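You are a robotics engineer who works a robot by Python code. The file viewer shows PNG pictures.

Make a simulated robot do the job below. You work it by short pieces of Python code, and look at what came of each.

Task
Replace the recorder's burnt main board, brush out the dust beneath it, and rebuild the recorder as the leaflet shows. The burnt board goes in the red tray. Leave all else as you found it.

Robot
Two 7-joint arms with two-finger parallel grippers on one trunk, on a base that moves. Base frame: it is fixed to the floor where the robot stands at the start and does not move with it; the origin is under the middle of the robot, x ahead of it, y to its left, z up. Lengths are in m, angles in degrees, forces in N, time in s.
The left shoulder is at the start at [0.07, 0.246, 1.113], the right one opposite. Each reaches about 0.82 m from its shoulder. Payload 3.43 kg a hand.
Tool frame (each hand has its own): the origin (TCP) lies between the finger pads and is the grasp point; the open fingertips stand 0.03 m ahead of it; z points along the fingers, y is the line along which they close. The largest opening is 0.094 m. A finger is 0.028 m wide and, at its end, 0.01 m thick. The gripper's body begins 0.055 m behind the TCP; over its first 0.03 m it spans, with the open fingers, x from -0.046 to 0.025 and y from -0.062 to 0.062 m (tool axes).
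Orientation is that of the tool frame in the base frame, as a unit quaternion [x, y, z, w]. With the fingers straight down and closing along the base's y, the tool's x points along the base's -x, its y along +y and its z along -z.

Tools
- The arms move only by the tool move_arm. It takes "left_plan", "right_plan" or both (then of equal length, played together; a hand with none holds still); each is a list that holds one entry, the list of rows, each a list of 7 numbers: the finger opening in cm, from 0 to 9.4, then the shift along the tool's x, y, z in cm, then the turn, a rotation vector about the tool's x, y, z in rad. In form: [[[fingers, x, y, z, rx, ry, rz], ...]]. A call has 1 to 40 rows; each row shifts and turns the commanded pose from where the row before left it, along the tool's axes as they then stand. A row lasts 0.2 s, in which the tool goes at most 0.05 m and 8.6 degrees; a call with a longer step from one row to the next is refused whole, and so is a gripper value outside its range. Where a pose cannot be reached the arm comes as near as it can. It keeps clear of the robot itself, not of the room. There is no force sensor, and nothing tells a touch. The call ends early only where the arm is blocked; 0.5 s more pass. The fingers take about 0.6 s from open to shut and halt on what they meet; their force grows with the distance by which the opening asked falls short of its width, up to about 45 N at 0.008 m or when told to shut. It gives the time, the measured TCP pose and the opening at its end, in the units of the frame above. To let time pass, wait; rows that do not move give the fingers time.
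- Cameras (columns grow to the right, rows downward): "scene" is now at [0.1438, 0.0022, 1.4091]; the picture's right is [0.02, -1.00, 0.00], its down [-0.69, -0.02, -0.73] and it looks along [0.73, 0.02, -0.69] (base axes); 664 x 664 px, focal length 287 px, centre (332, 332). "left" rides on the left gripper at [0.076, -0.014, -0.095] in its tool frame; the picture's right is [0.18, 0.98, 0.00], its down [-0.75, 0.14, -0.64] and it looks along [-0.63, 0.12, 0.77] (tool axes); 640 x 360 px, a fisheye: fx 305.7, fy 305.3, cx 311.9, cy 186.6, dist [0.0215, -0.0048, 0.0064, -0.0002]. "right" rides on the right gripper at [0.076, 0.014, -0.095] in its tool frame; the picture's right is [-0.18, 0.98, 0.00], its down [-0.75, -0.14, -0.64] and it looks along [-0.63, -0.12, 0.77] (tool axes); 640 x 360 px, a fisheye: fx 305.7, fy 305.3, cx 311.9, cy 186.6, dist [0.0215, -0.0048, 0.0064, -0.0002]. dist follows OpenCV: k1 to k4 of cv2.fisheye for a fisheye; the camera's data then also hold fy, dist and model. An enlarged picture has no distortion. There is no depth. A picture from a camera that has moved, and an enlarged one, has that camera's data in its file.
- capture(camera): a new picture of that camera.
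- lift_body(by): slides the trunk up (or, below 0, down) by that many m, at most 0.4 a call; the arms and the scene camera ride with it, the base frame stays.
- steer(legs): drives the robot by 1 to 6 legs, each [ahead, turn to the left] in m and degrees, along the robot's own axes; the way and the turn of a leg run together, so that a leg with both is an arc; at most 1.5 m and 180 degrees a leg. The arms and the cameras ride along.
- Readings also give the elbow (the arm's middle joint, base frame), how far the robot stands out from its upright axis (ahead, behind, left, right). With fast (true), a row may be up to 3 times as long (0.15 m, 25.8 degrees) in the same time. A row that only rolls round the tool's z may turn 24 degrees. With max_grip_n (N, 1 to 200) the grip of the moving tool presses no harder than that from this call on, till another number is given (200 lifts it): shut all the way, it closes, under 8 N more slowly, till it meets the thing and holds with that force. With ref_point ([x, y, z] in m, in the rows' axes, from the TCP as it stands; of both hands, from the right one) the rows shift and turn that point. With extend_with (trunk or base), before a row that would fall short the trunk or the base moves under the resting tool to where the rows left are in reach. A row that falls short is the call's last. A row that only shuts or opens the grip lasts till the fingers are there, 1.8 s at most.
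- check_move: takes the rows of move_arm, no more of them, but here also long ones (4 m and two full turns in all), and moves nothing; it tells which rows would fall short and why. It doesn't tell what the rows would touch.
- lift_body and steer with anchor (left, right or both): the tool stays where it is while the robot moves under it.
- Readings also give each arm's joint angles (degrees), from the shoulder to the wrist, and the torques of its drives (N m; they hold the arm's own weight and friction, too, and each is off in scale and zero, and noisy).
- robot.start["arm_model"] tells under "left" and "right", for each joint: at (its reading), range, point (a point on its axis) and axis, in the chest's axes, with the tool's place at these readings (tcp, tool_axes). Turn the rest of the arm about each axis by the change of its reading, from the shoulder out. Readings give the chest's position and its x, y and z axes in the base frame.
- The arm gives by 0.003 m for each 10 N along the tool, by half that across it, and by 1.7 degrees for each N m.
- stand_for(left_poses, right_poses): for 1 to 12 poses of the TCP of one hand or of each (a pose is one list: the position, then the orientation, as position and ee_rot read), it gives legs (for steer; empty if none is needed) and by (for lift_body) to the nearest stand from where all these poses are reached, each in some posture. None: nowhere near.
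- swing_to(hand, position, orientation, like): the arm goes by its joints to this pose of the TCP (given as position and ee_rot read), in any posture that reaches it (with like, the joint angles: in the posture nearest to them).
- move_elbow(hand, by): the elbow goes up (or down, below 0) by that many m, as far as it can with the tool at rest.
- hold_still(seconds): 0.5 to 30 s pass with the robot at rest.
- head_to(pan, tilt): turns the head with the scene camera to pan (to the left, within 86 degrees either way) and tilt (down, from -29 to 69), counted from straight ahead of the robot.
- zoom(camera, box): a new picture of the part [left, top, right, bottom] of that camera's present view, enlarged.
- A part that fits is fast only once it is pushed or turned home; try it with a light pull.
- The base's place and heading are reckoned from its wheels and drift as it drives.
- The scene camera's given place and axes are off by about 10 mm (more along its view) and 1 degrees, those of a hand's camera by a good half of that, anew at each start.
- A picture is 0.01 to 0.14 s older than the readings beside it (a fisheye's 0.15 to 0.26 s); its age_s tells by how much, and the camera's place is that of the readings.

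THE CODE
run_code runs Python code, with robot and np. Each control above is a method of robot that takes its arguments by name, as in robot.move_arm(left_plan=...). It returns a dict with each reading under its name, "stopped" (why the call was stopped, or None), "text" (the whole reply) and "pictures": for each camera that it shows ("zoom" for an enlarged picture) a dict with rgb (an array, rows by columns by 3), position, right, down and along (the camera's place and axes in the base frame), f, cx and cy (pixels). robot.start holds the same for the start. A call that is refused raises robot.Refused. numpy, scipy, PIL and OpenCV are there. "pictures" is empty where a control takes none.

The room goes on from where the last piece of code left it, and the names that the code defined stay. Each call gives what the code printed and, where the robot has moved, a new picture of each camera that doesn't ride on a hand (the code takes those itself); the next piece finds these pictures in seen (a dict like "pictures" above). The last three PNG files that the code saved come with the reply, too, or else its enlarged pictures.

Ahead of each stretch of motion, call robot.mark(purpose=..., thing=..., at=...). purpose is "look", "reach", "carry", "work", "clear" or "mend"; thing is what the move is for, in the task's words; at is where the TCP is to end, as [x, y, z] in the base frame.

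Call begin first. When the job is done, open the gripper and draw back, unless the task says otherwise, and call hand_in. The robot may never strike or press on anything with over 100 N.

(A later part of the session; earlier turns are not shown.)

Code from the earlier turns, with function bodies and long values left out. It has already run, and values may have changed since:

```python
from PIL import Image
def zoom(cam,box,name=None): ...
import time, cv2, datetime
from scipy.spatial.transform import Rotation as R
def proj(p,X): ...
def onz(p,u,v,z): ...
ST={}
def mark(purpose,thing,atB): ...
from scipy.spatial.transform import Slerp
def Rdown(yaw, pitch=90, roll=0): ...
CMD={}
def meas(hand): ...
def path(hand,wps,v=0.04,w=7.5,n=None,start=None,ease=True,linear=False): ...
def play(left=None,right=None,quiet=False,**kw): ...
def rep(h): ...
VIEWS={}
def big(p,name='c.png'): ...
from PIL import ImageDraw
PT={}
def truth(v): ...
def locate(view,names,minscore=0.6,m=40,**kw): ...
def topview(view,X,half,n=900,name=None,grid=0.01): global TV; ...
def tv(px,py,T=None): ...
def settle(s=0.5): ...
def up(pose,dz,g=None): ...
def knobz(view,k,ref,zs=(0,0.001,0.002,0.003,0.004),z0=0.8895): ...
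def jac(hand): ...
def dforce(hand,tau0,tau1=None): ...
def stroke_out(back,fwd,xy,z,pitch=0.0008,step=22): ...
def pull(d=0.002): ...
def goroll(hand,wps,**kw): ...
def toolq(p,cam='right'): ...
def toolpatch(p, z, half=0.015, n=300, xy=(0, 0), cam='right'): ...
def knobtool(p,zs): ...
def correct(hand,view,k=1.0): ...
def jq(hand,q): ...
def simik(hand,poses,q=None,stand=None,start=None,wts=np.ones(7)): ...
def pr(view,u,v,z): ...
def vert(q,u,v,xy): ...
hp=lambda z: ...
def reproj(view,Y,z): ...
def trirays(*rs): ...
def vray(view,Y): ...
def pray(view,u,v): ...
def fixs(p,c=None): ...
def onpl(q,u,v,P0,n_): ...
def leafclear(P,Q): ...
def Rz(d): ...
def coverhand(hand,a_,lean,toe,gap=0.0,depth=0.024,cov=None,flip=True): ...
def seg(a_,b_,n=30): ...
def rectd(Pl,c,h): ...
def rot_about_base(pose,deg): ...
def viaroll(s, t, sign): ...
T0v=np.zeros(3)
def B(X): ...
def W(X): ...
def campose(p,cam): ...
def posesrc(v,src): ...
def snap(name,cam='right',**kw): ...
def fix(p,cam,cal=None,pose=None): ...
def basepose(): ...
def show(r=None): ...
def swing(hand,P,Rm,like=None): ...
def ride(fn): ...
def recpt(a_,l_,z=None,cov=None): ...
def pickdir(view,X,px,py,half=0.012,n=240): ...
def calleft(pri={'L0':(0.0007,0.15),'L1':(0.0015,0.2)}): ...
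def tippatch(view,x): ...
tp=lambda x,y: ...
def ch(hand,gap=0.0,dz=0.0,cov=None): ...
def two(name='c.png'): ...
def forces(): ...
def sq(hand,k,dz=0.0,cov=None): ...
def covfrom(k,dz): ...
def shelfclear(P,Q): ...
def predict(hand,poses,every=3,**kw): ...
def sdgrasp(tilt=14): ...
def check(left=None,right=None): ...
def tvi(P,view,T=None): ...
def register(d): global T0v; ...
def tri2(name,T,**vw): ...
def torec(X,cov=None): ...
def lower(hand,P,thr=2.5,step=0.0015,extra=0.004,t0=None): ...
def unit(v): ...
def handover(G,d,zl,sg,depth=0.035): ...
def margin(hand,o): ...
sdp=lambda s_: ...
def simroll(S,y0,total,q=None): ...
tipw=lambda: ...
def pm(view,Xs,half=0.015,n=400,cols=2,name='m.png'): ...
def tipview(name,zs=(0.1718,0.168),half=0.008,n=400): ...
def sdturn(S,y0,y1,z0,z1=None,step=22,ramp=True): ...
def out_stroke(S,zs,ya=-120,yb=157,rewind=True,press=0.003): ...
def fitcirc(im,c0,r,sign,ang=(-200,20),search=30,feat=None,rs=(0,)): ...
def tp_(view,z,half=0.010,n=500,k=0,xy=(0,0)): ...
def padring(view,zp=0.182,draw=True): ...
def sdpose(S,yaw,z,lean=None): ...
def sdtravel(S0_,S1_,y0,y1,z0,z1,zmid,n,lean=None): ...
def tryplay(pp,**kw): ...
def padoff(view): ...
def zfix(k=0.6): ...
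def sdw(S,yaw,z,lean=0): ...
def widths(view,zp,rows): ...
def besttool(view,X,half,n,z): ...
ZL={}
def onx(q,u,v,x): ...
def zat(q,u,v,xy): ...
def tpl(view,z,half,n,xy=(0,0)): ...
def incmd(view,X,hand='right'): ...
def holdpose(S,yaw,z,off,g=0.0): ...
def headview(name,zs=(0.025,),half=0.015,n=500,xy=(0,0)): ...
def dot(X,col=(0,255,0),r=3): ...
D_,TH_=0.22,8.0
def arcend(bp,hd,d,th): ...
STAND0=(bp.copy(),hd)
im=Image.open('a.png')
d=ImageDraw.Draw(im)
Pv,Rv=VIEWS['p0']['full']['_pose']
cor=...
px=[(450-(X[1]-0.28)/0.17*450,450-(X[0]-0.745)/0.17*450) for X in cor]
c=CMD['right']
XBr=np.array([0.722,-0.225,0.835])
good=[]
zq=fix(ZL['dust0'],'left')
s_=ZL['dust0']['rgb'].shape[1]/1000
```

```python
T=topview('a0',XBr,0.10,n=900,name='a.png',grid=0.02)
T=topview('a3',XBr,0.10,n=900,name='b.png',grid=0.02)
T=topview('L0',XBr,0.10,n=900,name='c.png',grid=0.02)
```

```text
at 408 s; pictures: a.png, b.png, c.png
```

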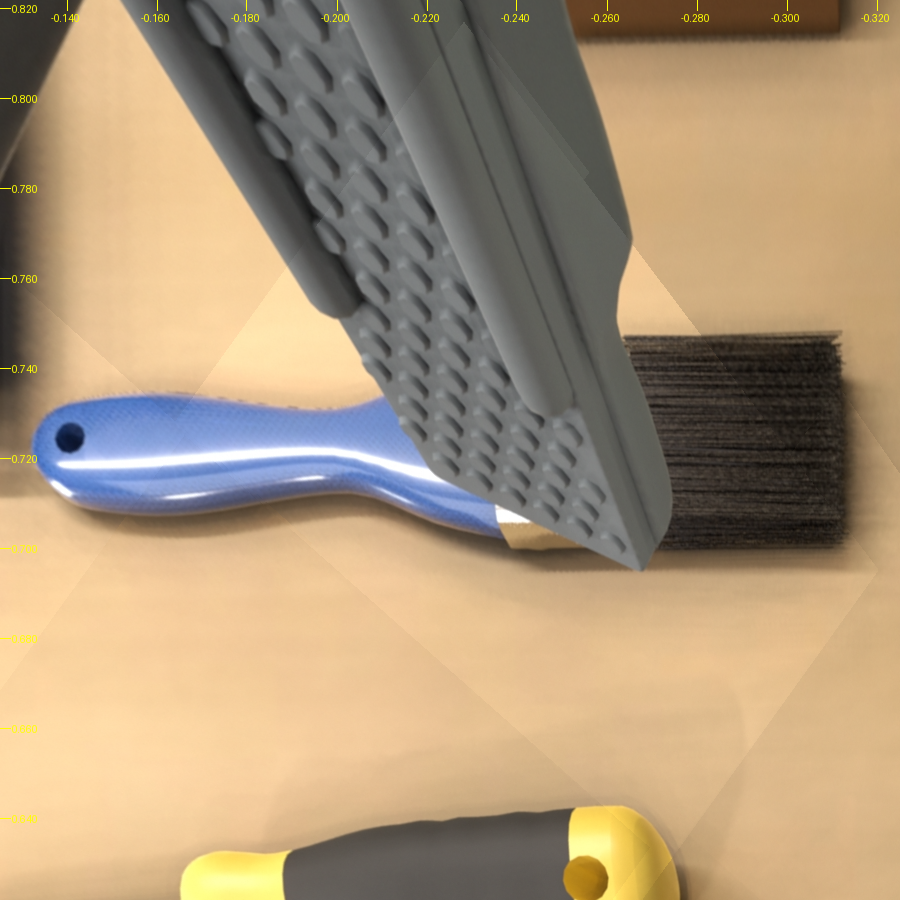

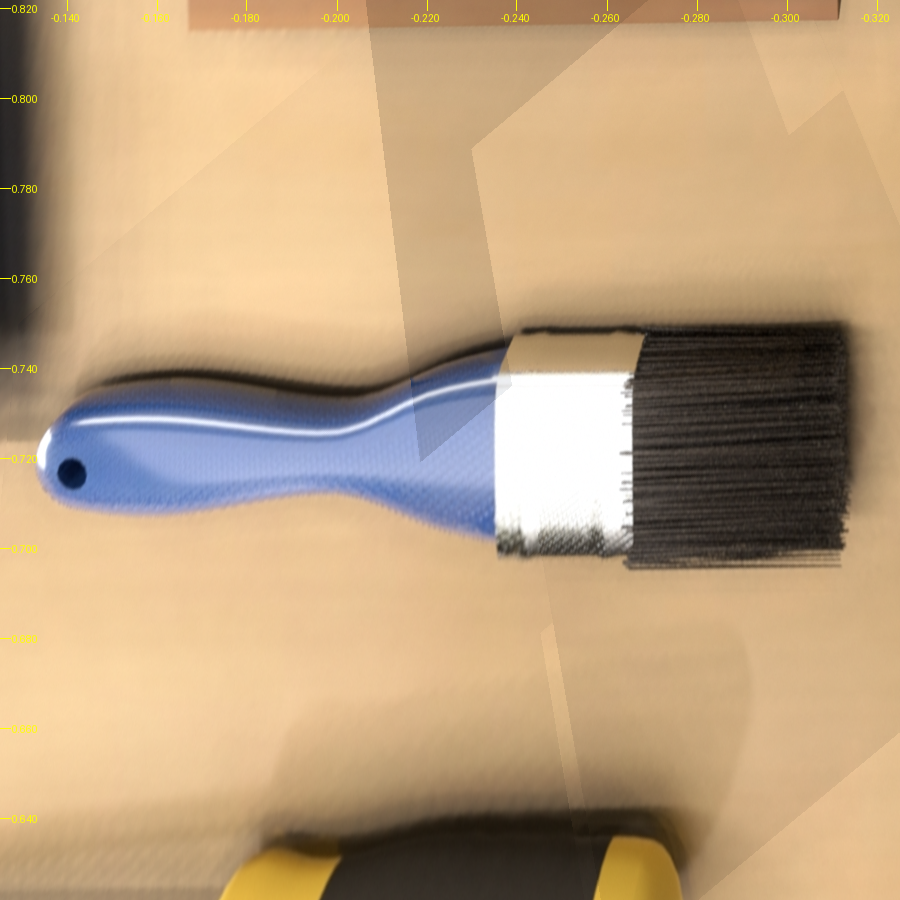

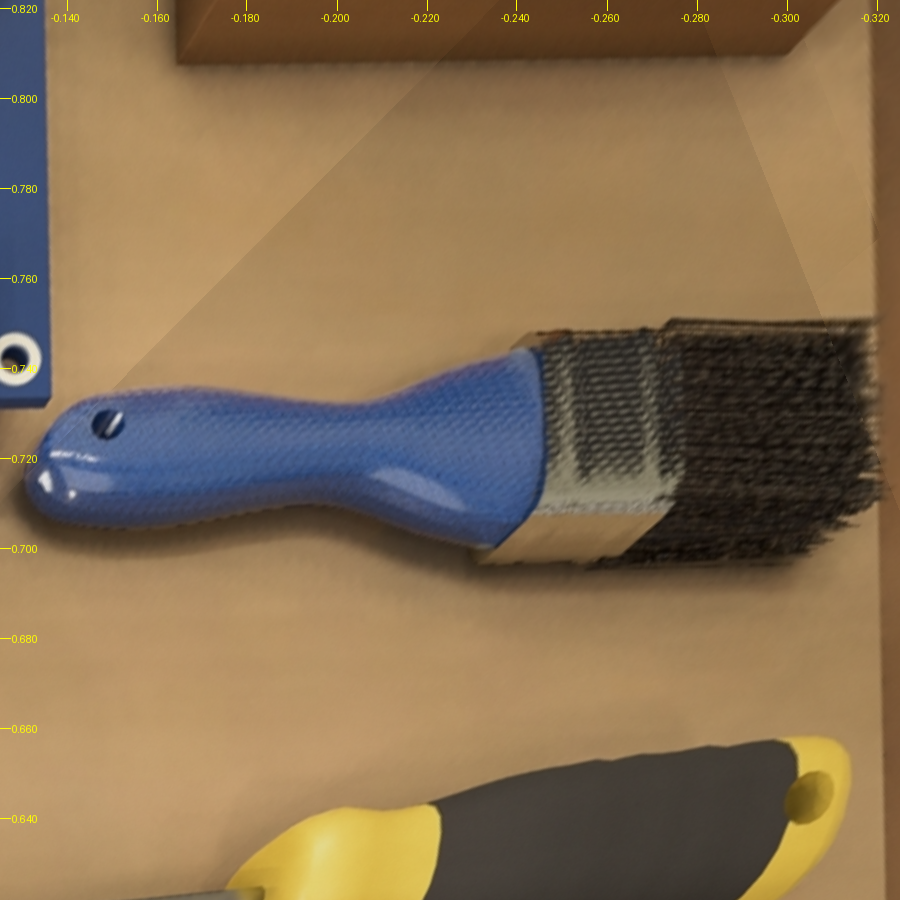

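```python
EL=60.0
def Rbrush(tilt,yaw=90.5):
    """fingers close along u; tilt>0 points the fingers toward -v"""
    return R.from_euler('z',yaw-90,degrees=True).as_matrix()@R.from_euler('x',-tilt,degrees=True).as_matrix()@Rdown(90)
Rg=Rbrush(90-EL); print(np.round(Rg,3))
Cc=np.array([0.7217,-0.169,0.8292])
PBG=Cc-Rg@np.array([-0.014,0,0.030]); print(PBG)
PBH=PBG-Rg[:,2]*0.05+np.array([0,-0.01,0.055]); print(PBH)
bp1,hd1=basepose(); 
bpe,hde=arcend(bp1,hd1,-D_,-TH_); print(bpe,hde,STAND0)
Rf=R.from_euler('z',hd1-hde,degrees=True).as_matrix()
Ppre=bp1+Rf@(PBH-bpe); Rpre=Rf@Rg; print(Ppre)
c=CMD['right']
pre_=[(c[0]+np.array([0,0,0.001]),c[1],5.4),(c[0]+np.array([0,0,0.002]),c[1],5.4)]
Rm1=Slerp([0,1],R.from_matrix([c[1],Rpre]))([0.03,0.4]).as_matrix()
wps=[(c[0]+np.array([0,0,0.035]),Rm1[0],5.4),(np.array([0.715,0.235,0.955]),Rm1[1],4.8),(Ppre,Rpre,4.2)]
pp=pre_+path('right',wps,v=0.035,w=8,start=pre_[-1])
o=predict('right',pp,3); check(right=pp)
```

```text
[[ 0.008 -1.     0.004]
 [-0.866 -0.009 -0.5  ]
 [ 0.5   -0.    -0.866]]
[ 0.7217 -0.1661  0.8622]
[ 0.7215 -0.1511  0.9605]
[ 0.1576 -0.5107  0.    ] 88.3 (array([ 0.1604, -0.5023,  0.    ]), np.float64(88.1))
[0.6571 0.1435 0.9605]
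0 [ 99.  25. -49.  46.  72. -78.  77.] elbow [0.502 0.074 1.171] wrist [0.739 0.279 1.052] leaf 0.345 shelf 0.325 err 0.0
3 [104.  26. -50.  46.  71. -85.  73.] elbow [0.505 0.07  1.193] wrist [0.745 0.283 1.094] leaf 0.345 shelf 0.285 err 0.0
6 [110.  25. -50.  48.  67. -95.  57.] elbow [0.503 0.065 1.22 ] wrist [0.744 0.281 1.131] leaf 0.345 shelf 0.252 err 0.0
9 [114.  22. -50.  55.  63. -99.  36.] elbow [0.489 0.065 1.239] wrist [0.732 0.275 1.139] leaf 0.345 shelf 0.252 err 0.0
12 [116.  17. -50.  63.  58. -99.  15.] elbow [0.468 0.067 1.253] wrist [0.709 0.269 1.135] leaf 0.345 shelf 0.268 err 0.0
15 [119.  11. -50.  74.  50. -94.  -9.] elbow [0.437 0.067 1.271] wrist [0.677 0.255 1.13 ] leaf 0.345 shelf 0.293 err 0.0
18 [122.   5. -49.  85.  43. -86. -29.] elbow [0.407 0.063 1.288] wrist [0.643 0.237 1.125] leaf 0.345 shelf 0.316 err 0.0
every row is in reach
at 408 s; pictures: scene
```

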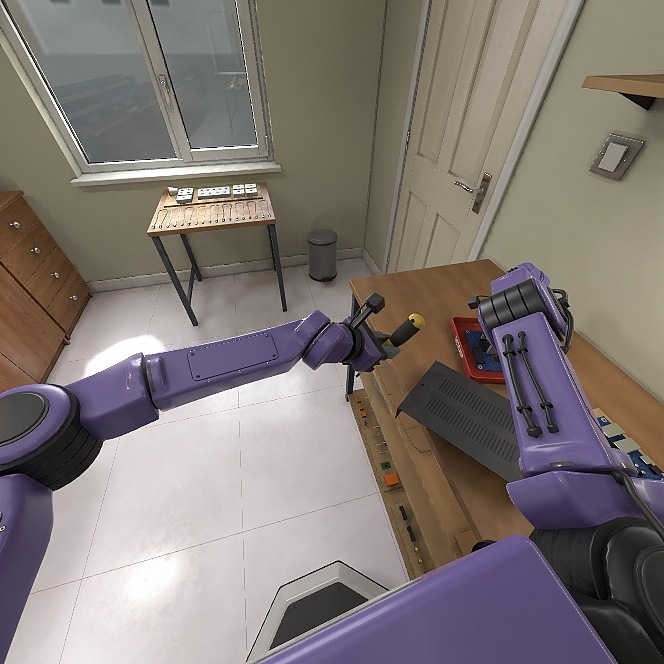

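```python
mark('clear','burnt board',Ppre)
play(right=pp)
settle()
snap('p1','right',at=[PT['nb_fr'],PT['nb_fl'],PT['nb_br'],PT['bh']],h=30)
big(VIEWS['p1']['full'],'c.png')
pm('p1',[PT['nb_fr'],PT['nb_fl'],PT['nb_br'],PT['bh']],0.03,480)
```

```text
right t 412.9 P [0.6546 0.1442 0.9585] err mm [-2.5  0.7 -2. ] deg [-0.11 -0.08 -0.27] w 0.0422 
   q [121.1, 3.3, -50.5, 85.3, 45.5, -87.1, -30.1] tau [13.8, -4.4, -5.47, -4.51, -0.26, -0.44, 0.03] elbow [0.3981 0.0657 1.2823]
at 413 s; pictures: scene, c.png, m.png
```

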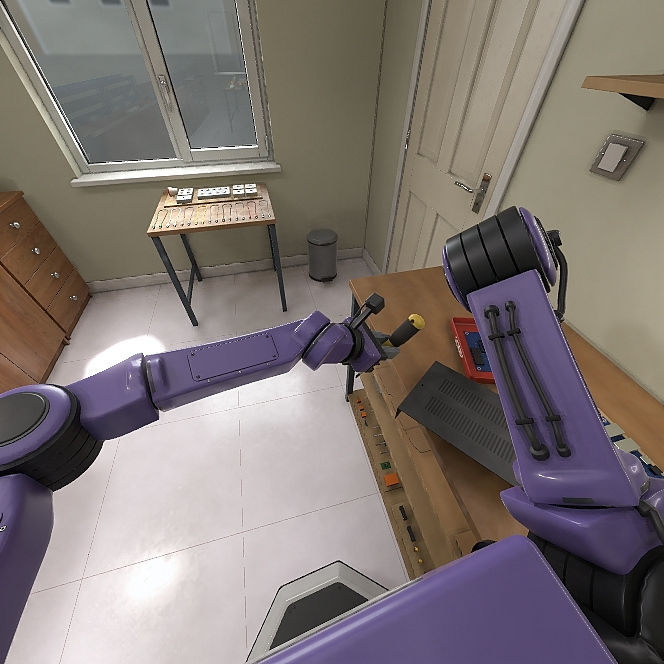

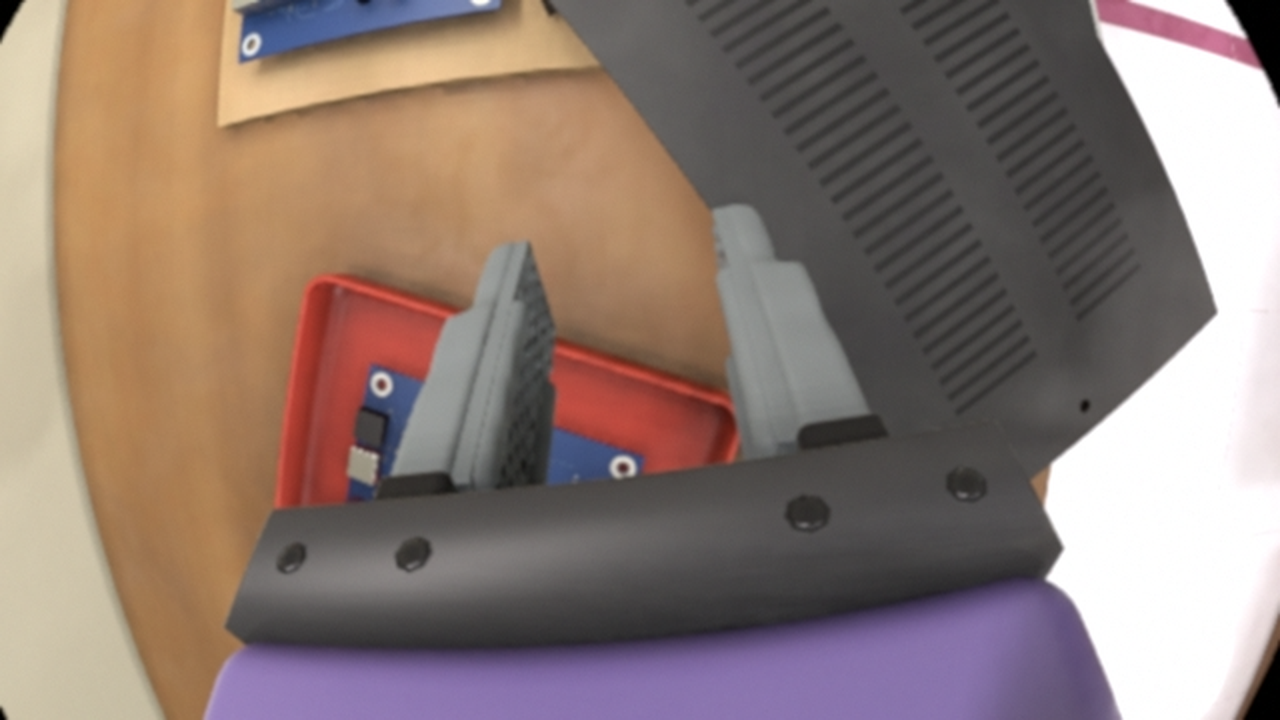

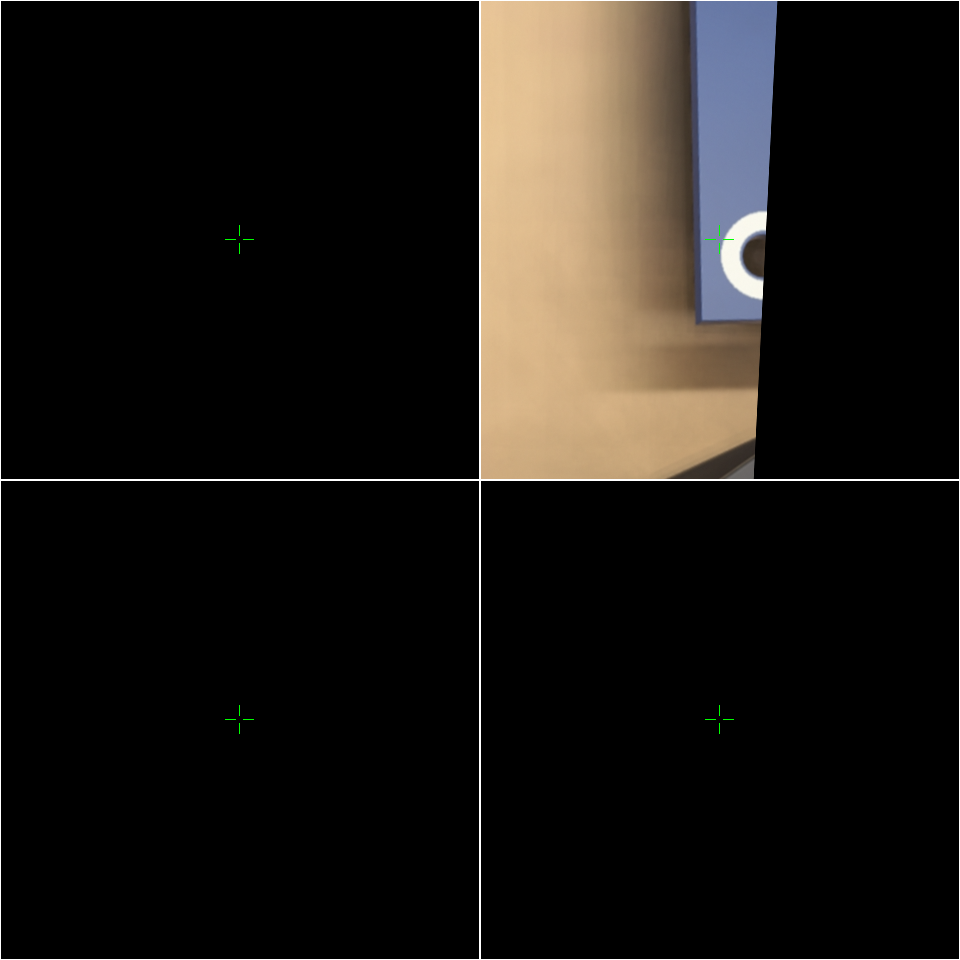

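```python
mark('reach','brush',PBG)
ride(lambda: robot.steer(legs=[[-0.217,-8.2]]))
settle()
snap('p2','right',at=[PT['nb_fr'],PT['nb_fl'],PT['nb_br'],PT['bh'],np.array([0.722,-0.237,0.84]),np.array([0.8348,-0.189,0.8545])],h=35)
big(VIEWS['p2']['full'],'c.png')
pm('p2',[PT['nb_fr'],PT['nb_fl'],PT['nb_br'],PT['bh']],0.015,480)
```

```text
t 415.8 stopped None | base [ 0.1586 -0.4977] 87.8 chest [ 0.1566 -0.498   1.1506]
  left [ 0.4365 -0.0387  1.0073] w 0.0252 q [91.9, -0.8, 82.7, 82.1, 73.0, 33.2, -7.4] elbow [-0.0437 -0.1309  1.1559]
  right [ 0.7164 -0.1422  0.9582] w 0.0422 q [121.1, 3.2, -50.5, 85.3, 45.5, -87.2, -30.0] elbow [ 0.4542 -0.1831  1.281 ]
at 416 s; pictures: scene, c.png, m.png
```

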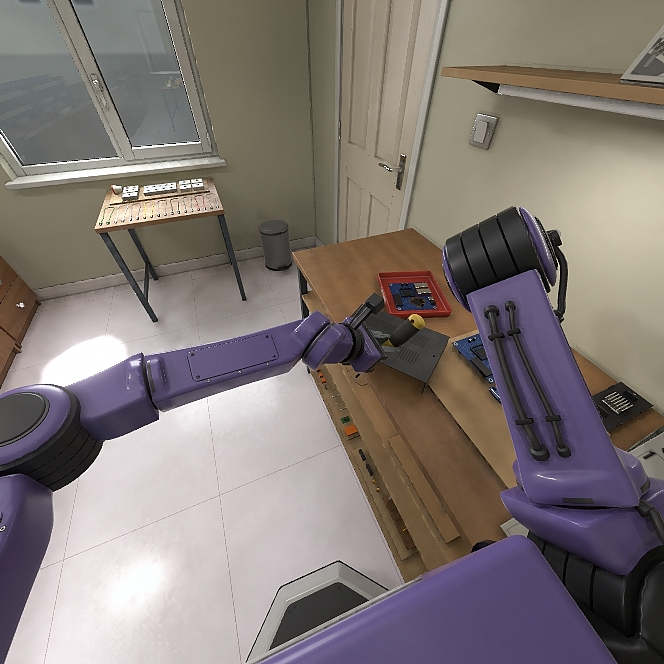

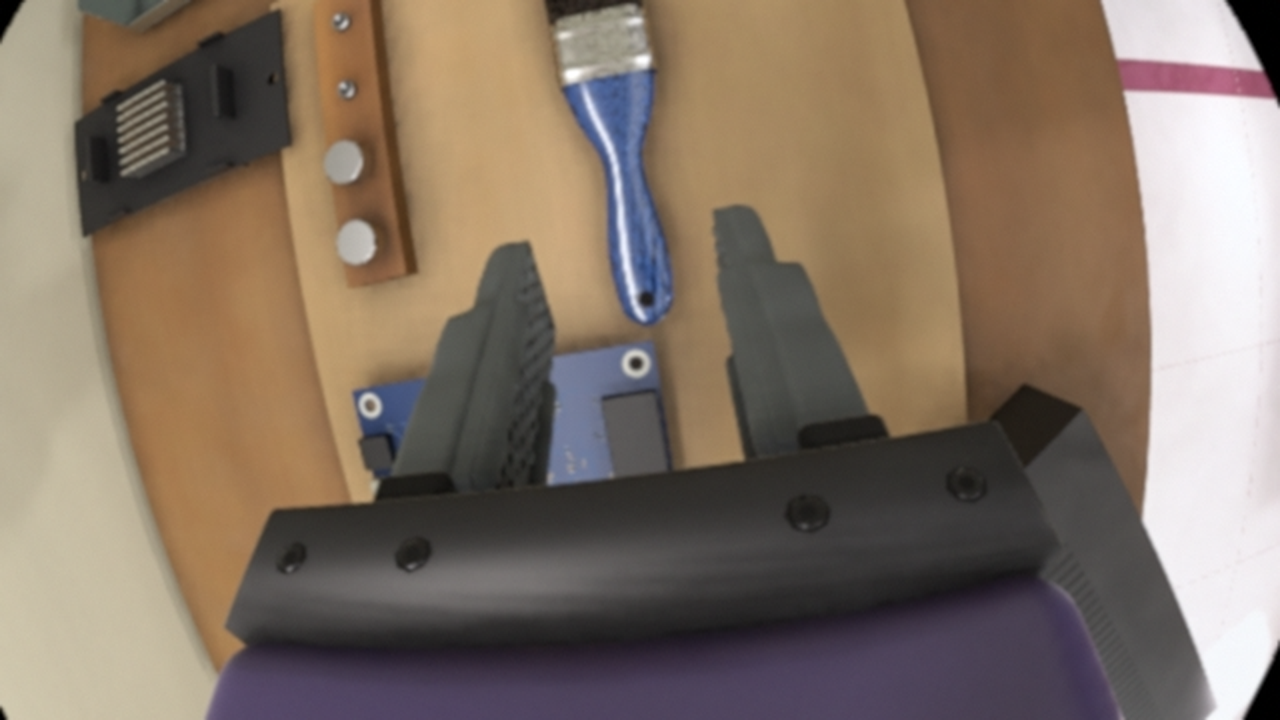

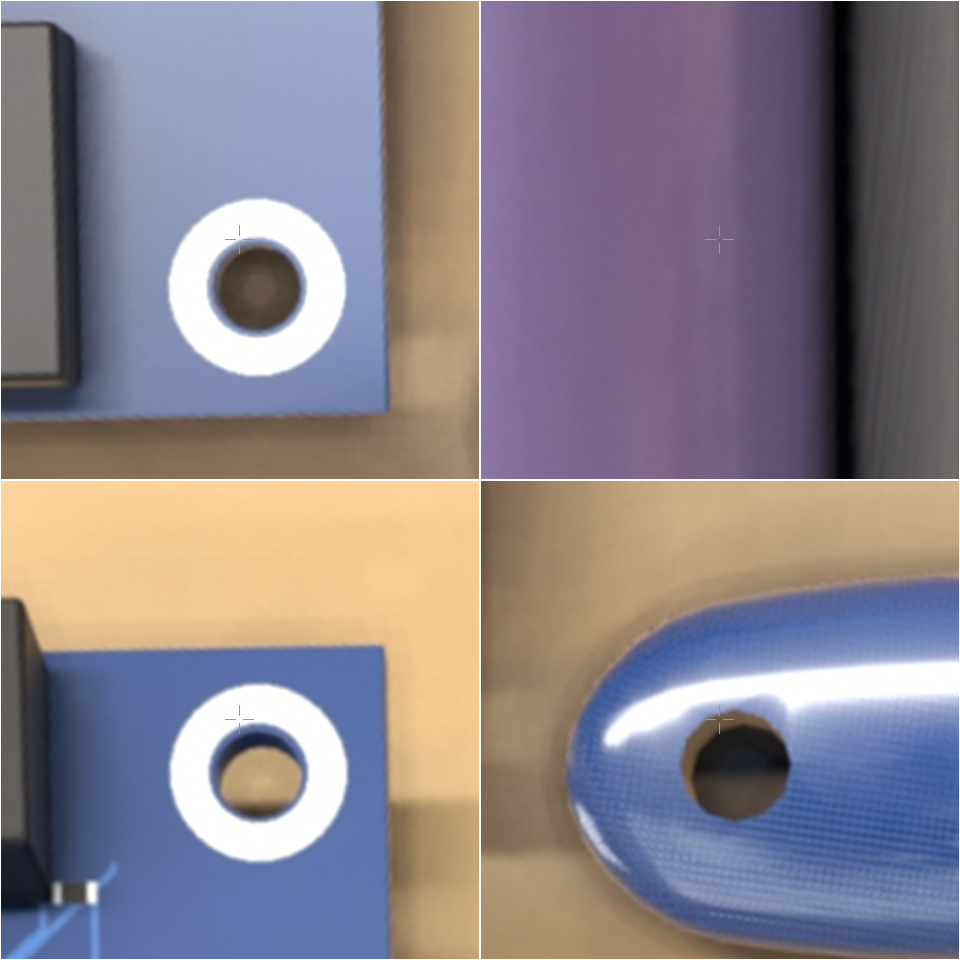

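```python
m0=meas('right')[0].copy(); dreg=np.array([0.003,0.0011,0.0])
register(dreg); m1=meas('right')[0]; print(m1-m0, T0v)
for h in CMD: CMD[h][0]=CMD[h][0]+(m1-m0)
rep('right'); rep('left'); print(basepose())
# brush in the tool frame
BT_world=np.array([0.7230,-0.3125,0.8337])
bdir=unit(BT_world-np.array([0.7212,-0.144,0.8337]))
BT=Rg.T@(BT_world-PBG); BD=Rg.T@bdir; print(BT,BD)
SLANT=18.0
Rs=Rbrush(-(EL-SLANT),yaw=93.2); print(Rs@BD)
def bpose(a_,l_,z,Rm=None):
    Rm=Rs if Rm is None else Rm
    return (recpt(a_,l_,z)-Rm@BT,Rm,0.0)
ZF=0.824
pick=path('right',[(PBG-Rg[:,2]*0.03,Rg,4.2),(PBG,Rg,4.2)],v=0.03)
Rm1=Slerp([0,1],R.from_matrix([Rg,Rs]))([0.05,0.45,0.9]).as_matrix()
def tippose(X,Rm): return (np.array(X)-Rm@BT,Rm,0.0)
wps=[(PBG+np.array([0,0,0.04]),Rm1[0],0.0),tippose([0.80,-0.34,0.915],Rm1[1]),tippose([0.875,-0.46,0.905],Rm1[2]),bpose(-0.022,-0.016,0.86)]
carry=path('right',wps,v=0.035,start=pick[-1])
for P,Rm,g in carry: print(np.round(P,3),np.round(P+Rm@BT,3),np.round(P+Rm@np.array([0.107,0.014,-0.11]),3))
sw=[bpose(-0.022,-0.02,ZF+0.002),bpose(-0.022,0.09,ZF+0.002),bpose(0.022,0.09,ZF+0.002),bpose(0.022,-0.02,ZF+0.002)]
o=predict('right',pick+carry+sw,1)
```

```text
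[0.003  0.0011 0.    ] [-0.0015 -0.0017  0.    ]
right t 416.3 P [ 0.7195 -0.1416  0.9584] err mm [-2.4 -0.6 -3.3] deg [-0.12  0.05 -0.24] w 0.0422 
   q [121.1, 3.2, -50.5, 85.3, 45.5, -87.2, -30.0] tau [14.14, -4.9, -5.28, -4.23, -0.35, -0.36, 0.01] elbow [ 0.4572 -0.182   1.281 ]
left t 416.3 P [ 0.4395 -0.0381  1.0076] err mm [ 0.4 -0.6  1.3] deg [ 0.26  0.31 -0.12] w 0.0252 
   q [91.9, -0.8, 82.7, 82.1, 73.0, 33.2, -7.4] tau [17.09, 0.79, 11.25, 1.09, -0.19, -0.72, 0.25] elbow [-0.0407 -0.1298  1.1559]
(array([ 0.1616, -0.4966,  0.    ]), np.float64(87.8))
[ 0.1125 -0.      0.0979] [ 0.866 -0.002  0.5  ]
[ 0.0192 -0.3084 -0.9511]
[ 0.722 -0.166  0.88 ] [ 0.723 -0.312  0.848] [ 0.708 -0.208  1.028]
[ 0.723 -0.167  0.913] [ 0.724 -0.309  0.87 ] [ 0.71  -0.22   1.057]
[ 0.735 -0.175  0.946] [ 0.737 -0.312  0.886] [ 0.722 -0.244  1.083]
[ 0.755 -0.191  0.976] [ 0.757 -0.32   0.902] [ 0.744 -0.275  1.105]
[ 0.778 -0.21   1.001] [ 0.78  -0.33   0.913] [ 0.767 -0.309  1.119]
[ 0.797 -0.231  1.017] [ 0.8   -0.34   0.915] [ 0.787 -0.343  1.123]
[ 0.812 -0.255  1.026] [ 0.814 -0.353  0.914] [ 0.803 -0.376  1.121]
[ 0.827 -0.285  1.034] [ 0.829 -0.372  0.913] [ 0.818 -0.414  1.117]
[ 0.841 -0.319  1.04 ] [ 0.843 -0.394  0.912] [ 0.833 -0.455  1.111]
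[ 0.854 -0.354  1.045] [ 0.856 -0.418  0.91 ] [ 0.846 -0.497  1.103]
[ 0.865 -0.39   1.048] [ 0.866 -0.44   0.908] [ 0.858 -0.537  1.092]
[ 0.873 -0.423  1.05 ] [ 0.875 -0.46   0.905] [ 0.867 -0.574  1.079]
[ 0.88  -0.453  1.041] [ 0.881 -0.483  0.894] [ 0.874 -0.606  1.062]
[ 0.885 -0.483  1.02 ] [ 0.886 -0.505  0.872] [ 0.879 -0.637  1.034]
[ 0.887 -0.498  1.008] [ 0.888 -0.516  0.86 ] [ 0.882 -0.652  1.018]
0 [120.   4. -50.  85.  46. -86. -30.] elbow [ 0.459 -0.179  1.276] wrist [ 0.721 -0.046  1.112] leaf 0.28 shelf 0.28 err 0.0
1 [117.   5. -49.  85.  46. -82. -31.] elbow [ 0.464 -0.173  1.263] wrist [ 0.721 -0.049  1.086] leaf 0.28 shelf 0.302 err 0.0
2 [114.   6. -48.  85.  46. -79. -33.] elbow [ 0.468 -0.169  1.25 ] wrist [ 0.721 -0.054  1.061] leaf 0.28 shelf 0.321 err 0.0
3 [112.   6. -47.  86.  46. -75. -34.] elbow [ 0.471 -0.166  1.238] wrist [ 0.721 -0.063  1.038] leaf 0.274 shelf 0.335 err 0.0
4 [111.   7. -46.  86.  46. -73. -36.] elbow [ 0.473 -0.165  1.233] wrist [ 0.721 -0.071  1.027] leaf 0.268 shelf 0.341 err 0.0
5 [114.   6. -47.  89.  46. -73. -37.] elbow [ 0.469 -0.169  1.249] wrist [ 0.721 -0.076  1.047] leaf 0.267 shelf 0.328 err 0.0
6 [121.   5. -49.  93.  46. -71. -41.] elbow [ 0.464 -0.182  1.28 ] wrist [ 0.722 -0.089  1.087] leaf 0.262 shelf 0.299 err 0.0
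7 [128.   6. -53.  98.  46. -69. -48.] elbow [ 0.468 -0.202  1.313] wrist [ 0.734 -0.118  1.127] leaf 0.246 shelf 0.261 err 0.0
8 [136.   8. -57. 100.  46. -67. -55.] elbow [ 0.481 -0.228  1.341] wrist [ 0.755 -0.155  1.163] leaf 0.229 shelf 0.219 err 0.0
9 [143.  11. -61. 101.  47. -66. -62.] elbow [ 0.497 -0.258  1.363] wrist [ 0.779 -0.196  1.191] leaf 0.215 shelf 0.183 err 0.0
10 [149.  15. -65. 102.  47. -64. -68.] elbow [ 0.514 -0.289  1.378] wrist [ 0.799 -0.238  1.207] leaf 0.204 shelf 0.159 err 0.0
11 [155.  18. -69. 102.  48. -64. -74.] elbow [ 0.529 -0.319  1.388] wrist [ 0.814 -0.28   1.214] leaf 0.196 shelf 0.145 err 0.0
12 [162.  22. -75. 102.  49. -64. -81.] elbow [ 0.544 -0.353  1.394] wrist [ 0.83  -0.327  1.219] leaf 0.193 shelf 0.133 err 0.0
13 [169.  25. -81. 101.  49. -66. -86.] elbow [ 0.558 -0.388  1.395] wrist [ 0.844 -0.379  1.22 ] leaf 0.199 shelf 0.124 err 0.0
14 [170.  28. -89.  98.  59. -73. -94.] elbow [ 0.57  -0.399  1.389] wrist [ 0.858 -0.431  1.219] leaf 0.204 shelf 0.124 err 0.0001
15 [ 170.   32.  -96.   94.   69.  -82. -100.] elbow [ 0.587 -0.405  1.378] wrist [ 0.87  -0.483  1.214] leaf 0.205 shelf 0.124 err 0.0001
16 [ 170.   37. -104.   90.   80.  -93. -103.] elbow [ 0.607 -0.413  1.362] wrist [ 0.879 -0.531  1.206] leaf 0.202 shelf 0.127 err 0.0001
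17 [ 170.   43. -110.   86.   88. -101. -104.] elbow [ 0.626 -0.42   1.342] wrist [ 0.886 -0.569  1.191] leaf 0.193 shelf 0.135 err 0.0001
18 [ 170.   51. -116.   81.   98. -109. -106.] elbow [ 0.649 -0.429  1.313] wrist [ 0.892 -0.607  1.164] leaf 0.176 shelf 0.151 err 0.0001
19 [ 170.   55. -119.   79.  104. -113. -106.] elbow [ 0.66  -0.434  1.296] wrist [ 0.894 -0.625  1.149] leaf 0.165 shelf 0.162 err 0.0001
20 [ 170.   59. -119.   78.  104. -111. -109.] elbow [ 0.671 -0.437  1.276] wrist [ 0.894 -0.629  1.115] leaf 0.146 shelf 0.177 err 0.0
21 [ 158.   49.  -98.   89.  100.  -97. -111.] elbow [ 0.648 -0.384  1.307] wrist [ 0.888 -0.519  1.115] leaf 0.149 shelf 0.171 err 0.0
22 [ 159.   56.  -98.   75.   99.  -99. -104.] elbow [ 0.665 -0.399  1.282] wrist [ 0.932 -0.517  1.115] leaf 0.157 shelf 0.17 err 0.0001
23 [ 170.   67. -121.   63.  112. -117.  -99.] elbow [ 0.685 -0.445  1.241] wrist [ 0.938 -0.626  1.115] leaf 0.14 shelf 0.189 err 0.0001
at 416 s; pictures: none, as the robot has not moved
```

```python
snap('p3','right',at=[PT['nb_fr'],PT['nb_br'],PT['bh']],h=35)
locate('p3',['nb_fr','nb_br','bh']); truth('p3')
correct('right','p3',0.9); rep('right')
pick=path('right',[(PBG-Rg[:,2]*0.03,Rg,4.2),(PBG+np.array([0,0,0.0005]),Rg,4.0)],v=0.025)
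t0_=list(ST['right_joint torques'])
play(right=pick)
settle()
snap('p4','right',at=[PT['bh'],np.array([0.722,-0.17,0.835])],h=45)
big(VIEWS['p4']['full'],'c.png')
locate('p4',['bh','nb_fr']); truth('p4')
```

```text
['nb_fr -1 0 0.74', 'nb_br 0 4 0.79', 'bh 0 -3 0.30']
p3 pnp [-0.11 -0.14  0.43] [-0.01 -0.06  0.02] res [0.4 0.4]
p3 true-cmd [-3.  -0.5 -2.1] [0.04 0.21 0.16] true-read [-0.6  0.1  1.3] true-cam [ 0.4 -0.4 -0.4]
right t 416.3 P [ 0.7195 -0.1416  0.9584] err mm [ 0.3 -0.2 -1.5] deg [-0.03  0.08 -0.02] w 0.0422 
   q [121.1, 3.2, -50.5, 85.3, 45.5, -87.2, -30.0] tau [14.14, -4.9, -5.28, -4.23, -0.35, -0.36, 0.01] elbow [ 0.4572 -0.182   1.281 ]
right t 418.1 P [ 0.7201 -0.1678  0.8615] err mm [-1.5 -1.6 -1.2] deg [-0.21  0.27 -0.1 ] w 0.0393 
   q [111.0, 6.9, -46.2, 86.3, 45.6, -73.5, -35.6] tau [14.34, -4.3, -5.46, -2.84, -0.32, -0.33, -0.03] elbow [ 0.4705 -0.1652  1.2336]
['bh -2 4 0.33', 'nb_fr -40 18 0.13']
p4 pnp [0. 0. 0.] [0. 0. 0.] res []
p4 true-cmd [-1.9 -0.5 -0.2] [-0.11  0.29  0.03] true-read [-0.4  0.8  0.9] true-cam [ 0.4 -0.8 -0.9]
at 419 s; pictures: scene, c.png
```

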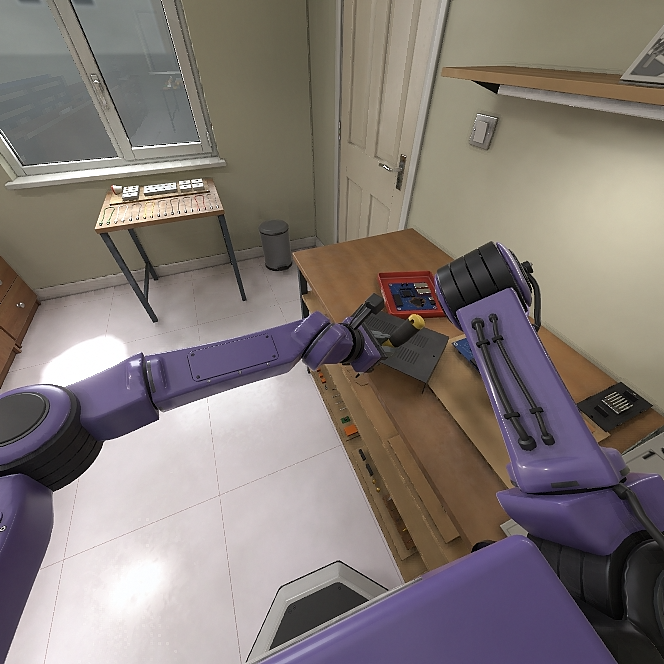

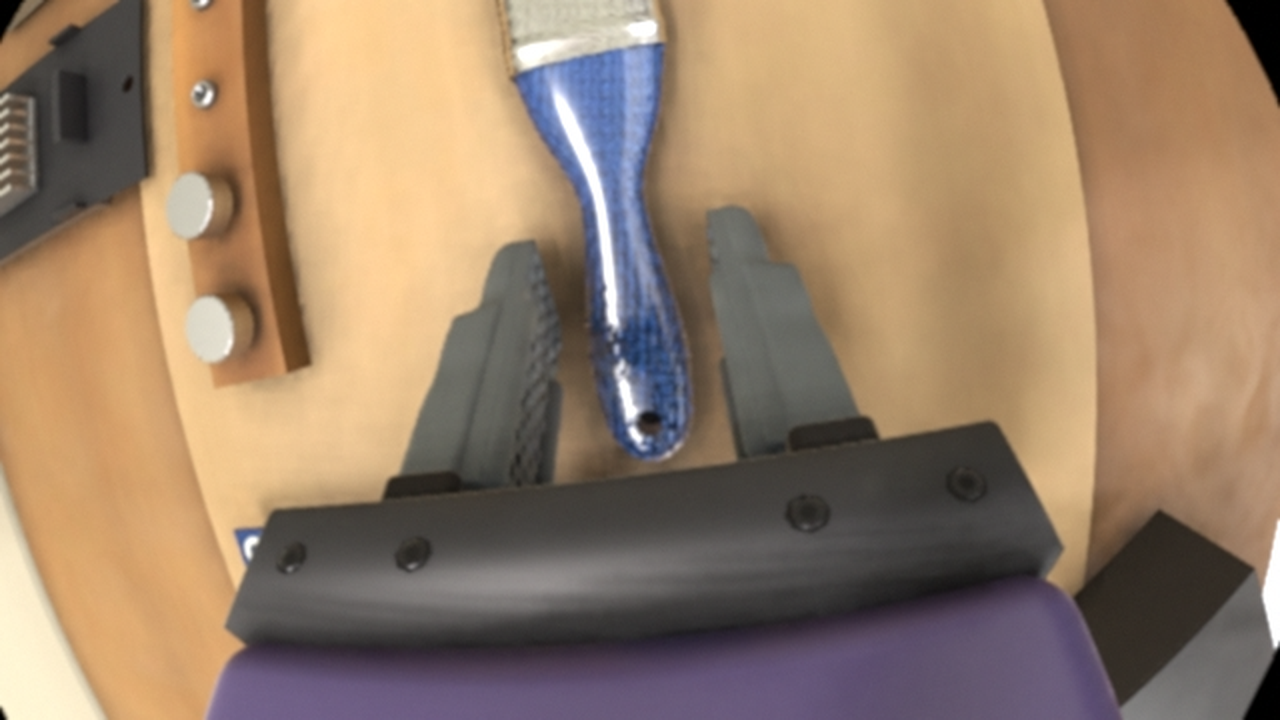

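```python
c=CMD['right']
play(right=[(c[0]+np.array([0.001,0,0]),c[1],0.0)],max_grip_n=200)
settle()
BRP=dict(P=CMD['right'][0].copy(),R=CMD['right'][1].copy(),meas=meas('right')[:2])
snap('p5','right',at=[PT['bh'],np.array([0.722,-0.235,0.84])],h=35)
mark('carry','brush',bpose(-0.022,-0.016,0.84)[0])
play(right=path('right',[(CMD['right'][0]+np.array([0,0,0.025]),None,None)],v=0.015))
settle()
snap('p6','right',at=[PT['bh']+np.array([0,0,0.025]),np.array([0.722,-0.235,0.865])],h=35)
Image.fromarray(np.vstack([cv2.resize(VIEWS[v]['full']['rgb'],None,fx=2,fy=2,interpolation=cv2.INTER_CUBIC) for v in ('p5','p6')])).save('c.png')
t=zoom('left',[420,10,560,80]); t['_pose']=meas('left')[:2]; ZL['br0']=t
zq=fix(t,'left'); im=Image.fromarray(t['rgb']); d=ImageDraw.Draw(im)
Pm,Rm_=meas('right')[:2]
for off in [(-0.02,0),(0.02,0)]:
    uv=np.array(proj(zq,Pm+Rm_@(BT+np.array([0,off[0],0])))).ravel(); d.ellipse([uv[0]-2,uv[1]-2,uv[0]+2,uv[1]+2],fill=(0,255,0))
im.resize((im.width*2,im.height*2)).save('a.png')
```

```text
right t 419.3 P [ 0.722  -0.1655  0.8629] err mm [-0.7  0.6  0.2] deg [-0.39  0.22 -0.05] w 0.0221 
   q [110.9, 7.1, -46.3, 86.0, 45.6, -73.6, -35.6] tau [13.52, -3.35, -5.51, -3.09, -0.29, -0.21, -0.01] elbow [ 0.4777 -0.1662  1.2329]
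right t 420.7 P [ 0.7216 -0.1669  0.888 ] err mm [-1.1 -0.7  0.3] deg [-0.16  0.09 -0.16] w 0.0221 
   q [114.4, 6.1, -47.6, 87.9, 44.7, -75.5, -35.4] tau [13.75, -4.37, -5.47, -3.88, -0.39, -0.43, -0.01] elbow [ 0.4699 -0.1693  1.2496]
at 421 s; pictures: scene, c.png, a.png
```

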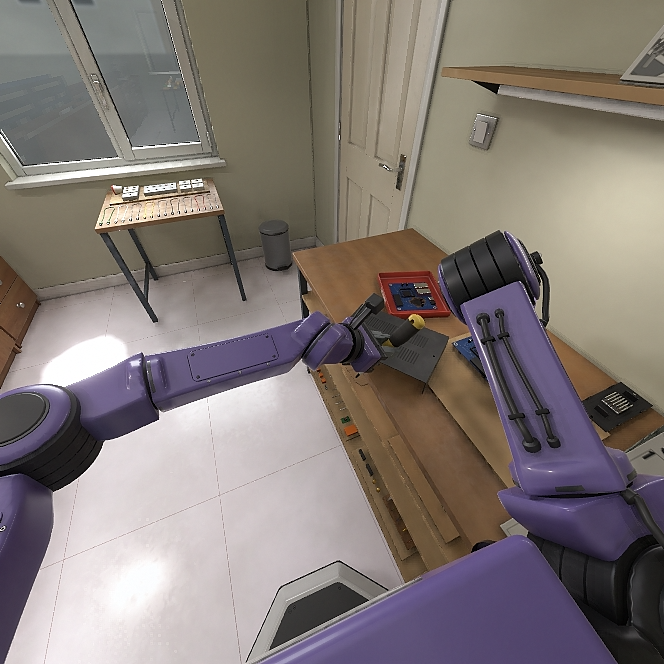

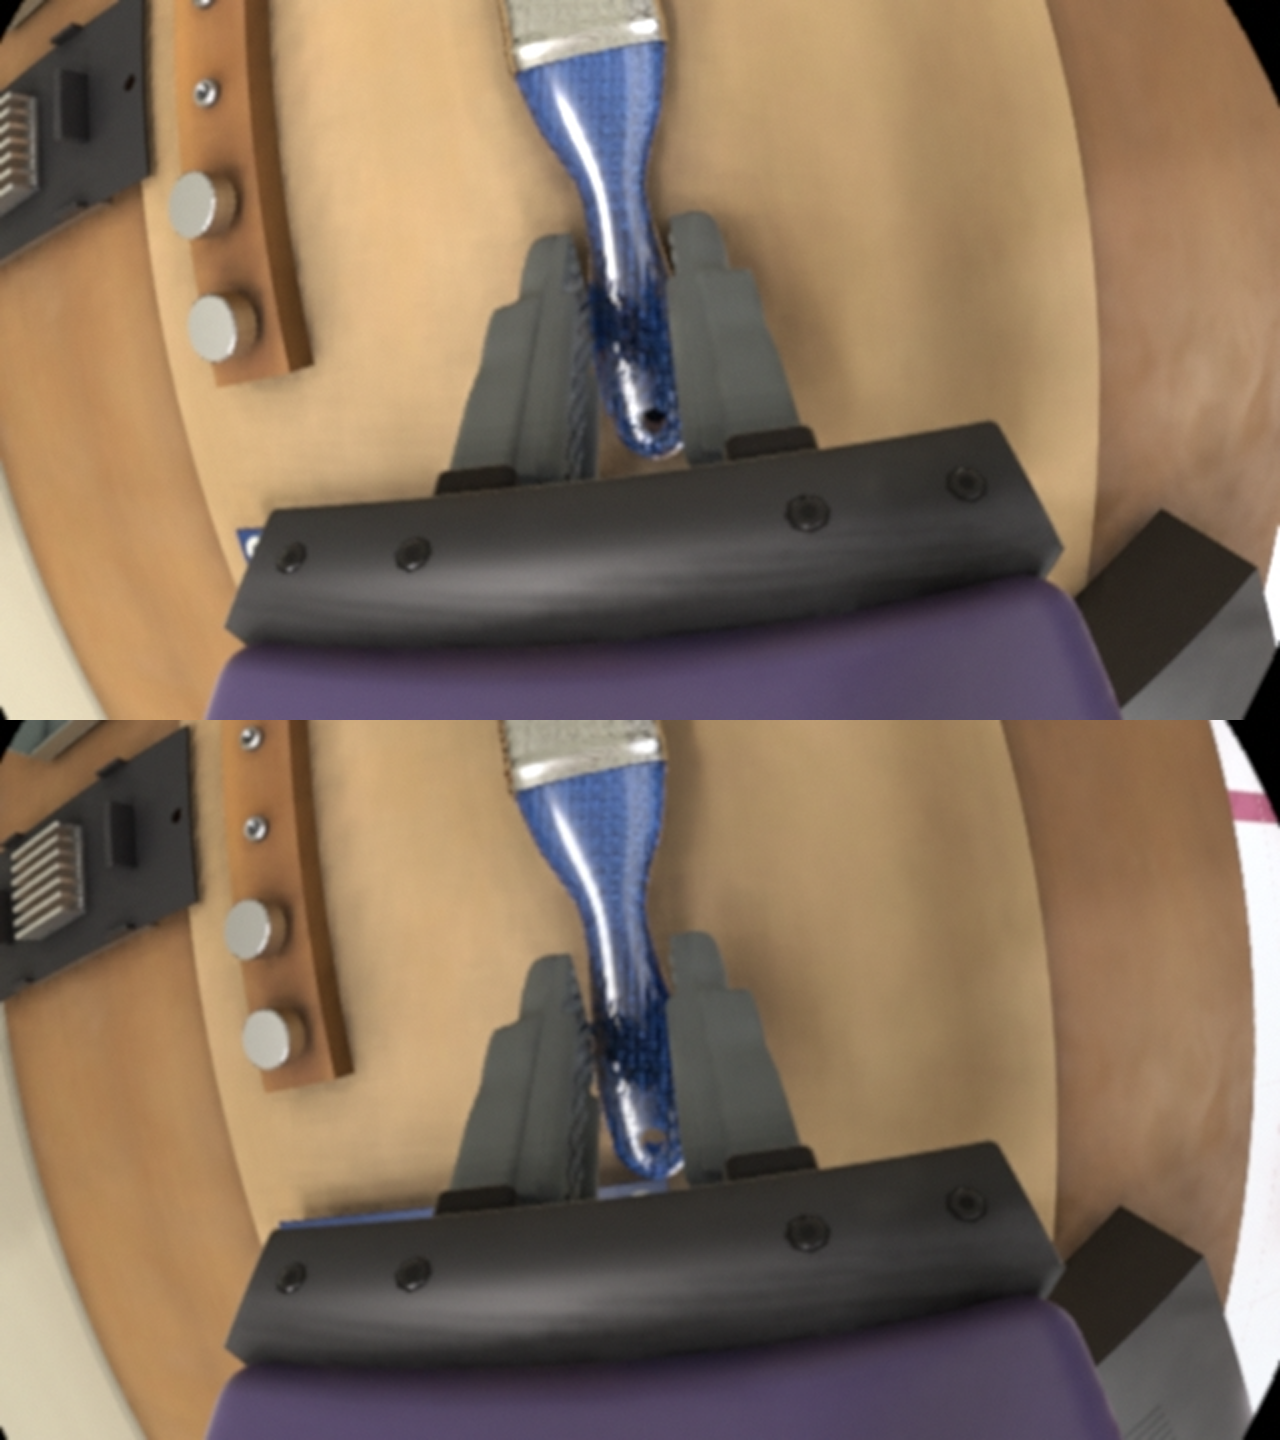

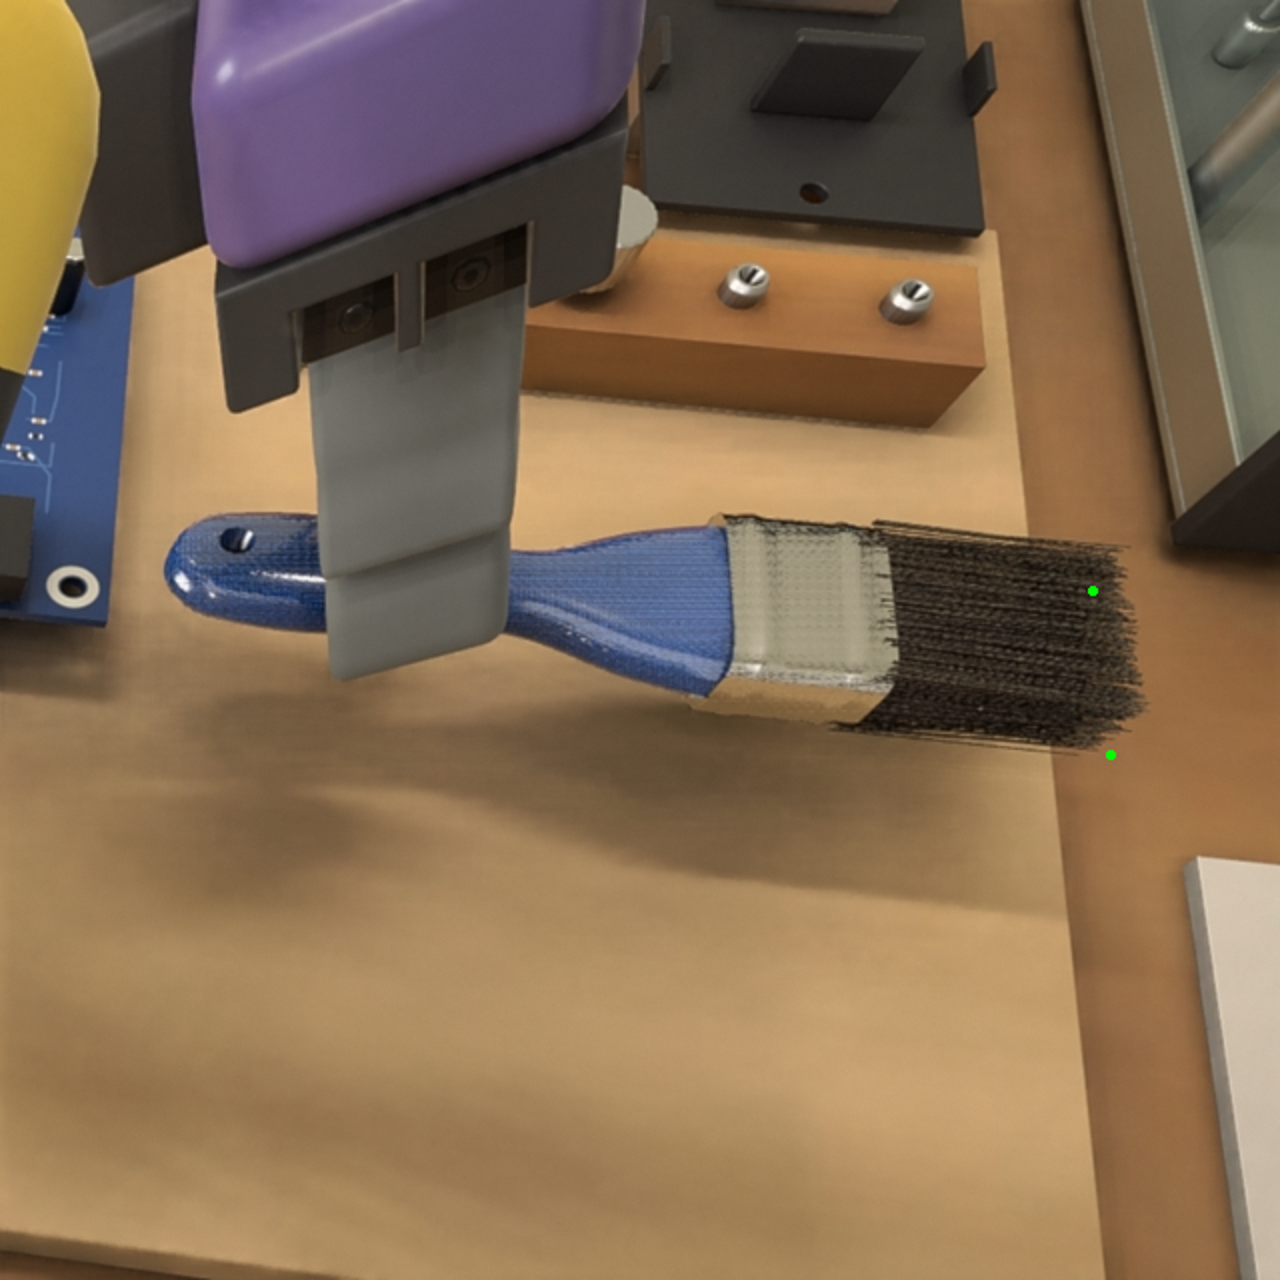

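```python
c=CMD['right']
Rm1=Slerp([0,1],R.from_matrix([Rg,Rs]))([0.12,0.5,0.92]).as_matrix()
wps=[tippose([0.735,-0.314,0.888],Rm1[0]),tippose([0.815,-0.35,0.915],Rm1[1]),tippose([0.905,-0.465,0.903],Rm1[2]),bpose(0.021,-0.018,0.845)]
carry=path('right',wps,v=0.035)
play(right=carry)
settle()
def dustview(name):
    t=zoom('left',[545,0,600,40]); t['_pose']=meas('left')[:2]; ZL[name]=t
    zq=fix(t,'left'); im=Image.fromarray(t['rgb']); d=ImageDraw.Draw(im)
    Pm,Rm_=meas('right')[:2]
    for off in [-0.02,0.02]:
        uv=np.array(proj(zq,Pm+Rm_@(BT+np.array([0,off,0])))).ravel(); d.ellipse([uv[0]-1.5,uv[1]-1.5,uv[0]+1.5,uv[1]+1.5],fill=(0,255,0))
    im.resize((1000,int(1000*im.height/im.width)),Image.BICUBIC).save('a.png')
dustview('dust1')
snap('q0','right',at=[recpt(0,0.07,0.824)],h=60); big(VIEWS['q0']['full'],'c.png')
```

```text
right t 424.7 P [ 0.9284 -0.4981  0.9922] err mm [-1.5 -0.7 -0.8] deg [ 0.02  0.07 -0.16] w 0.0004 
   q [167.7, 65.0, -120.7, 64.0, 114.0, -119.1, -97.3] tau [-3.47, -19.28, -3.85, -4.74, 0.37, 0.04, -0.05] elbow [ 0.6764 -0.4416  1.2475]
at 425 s; pictures: scene, a.png, c.png
```

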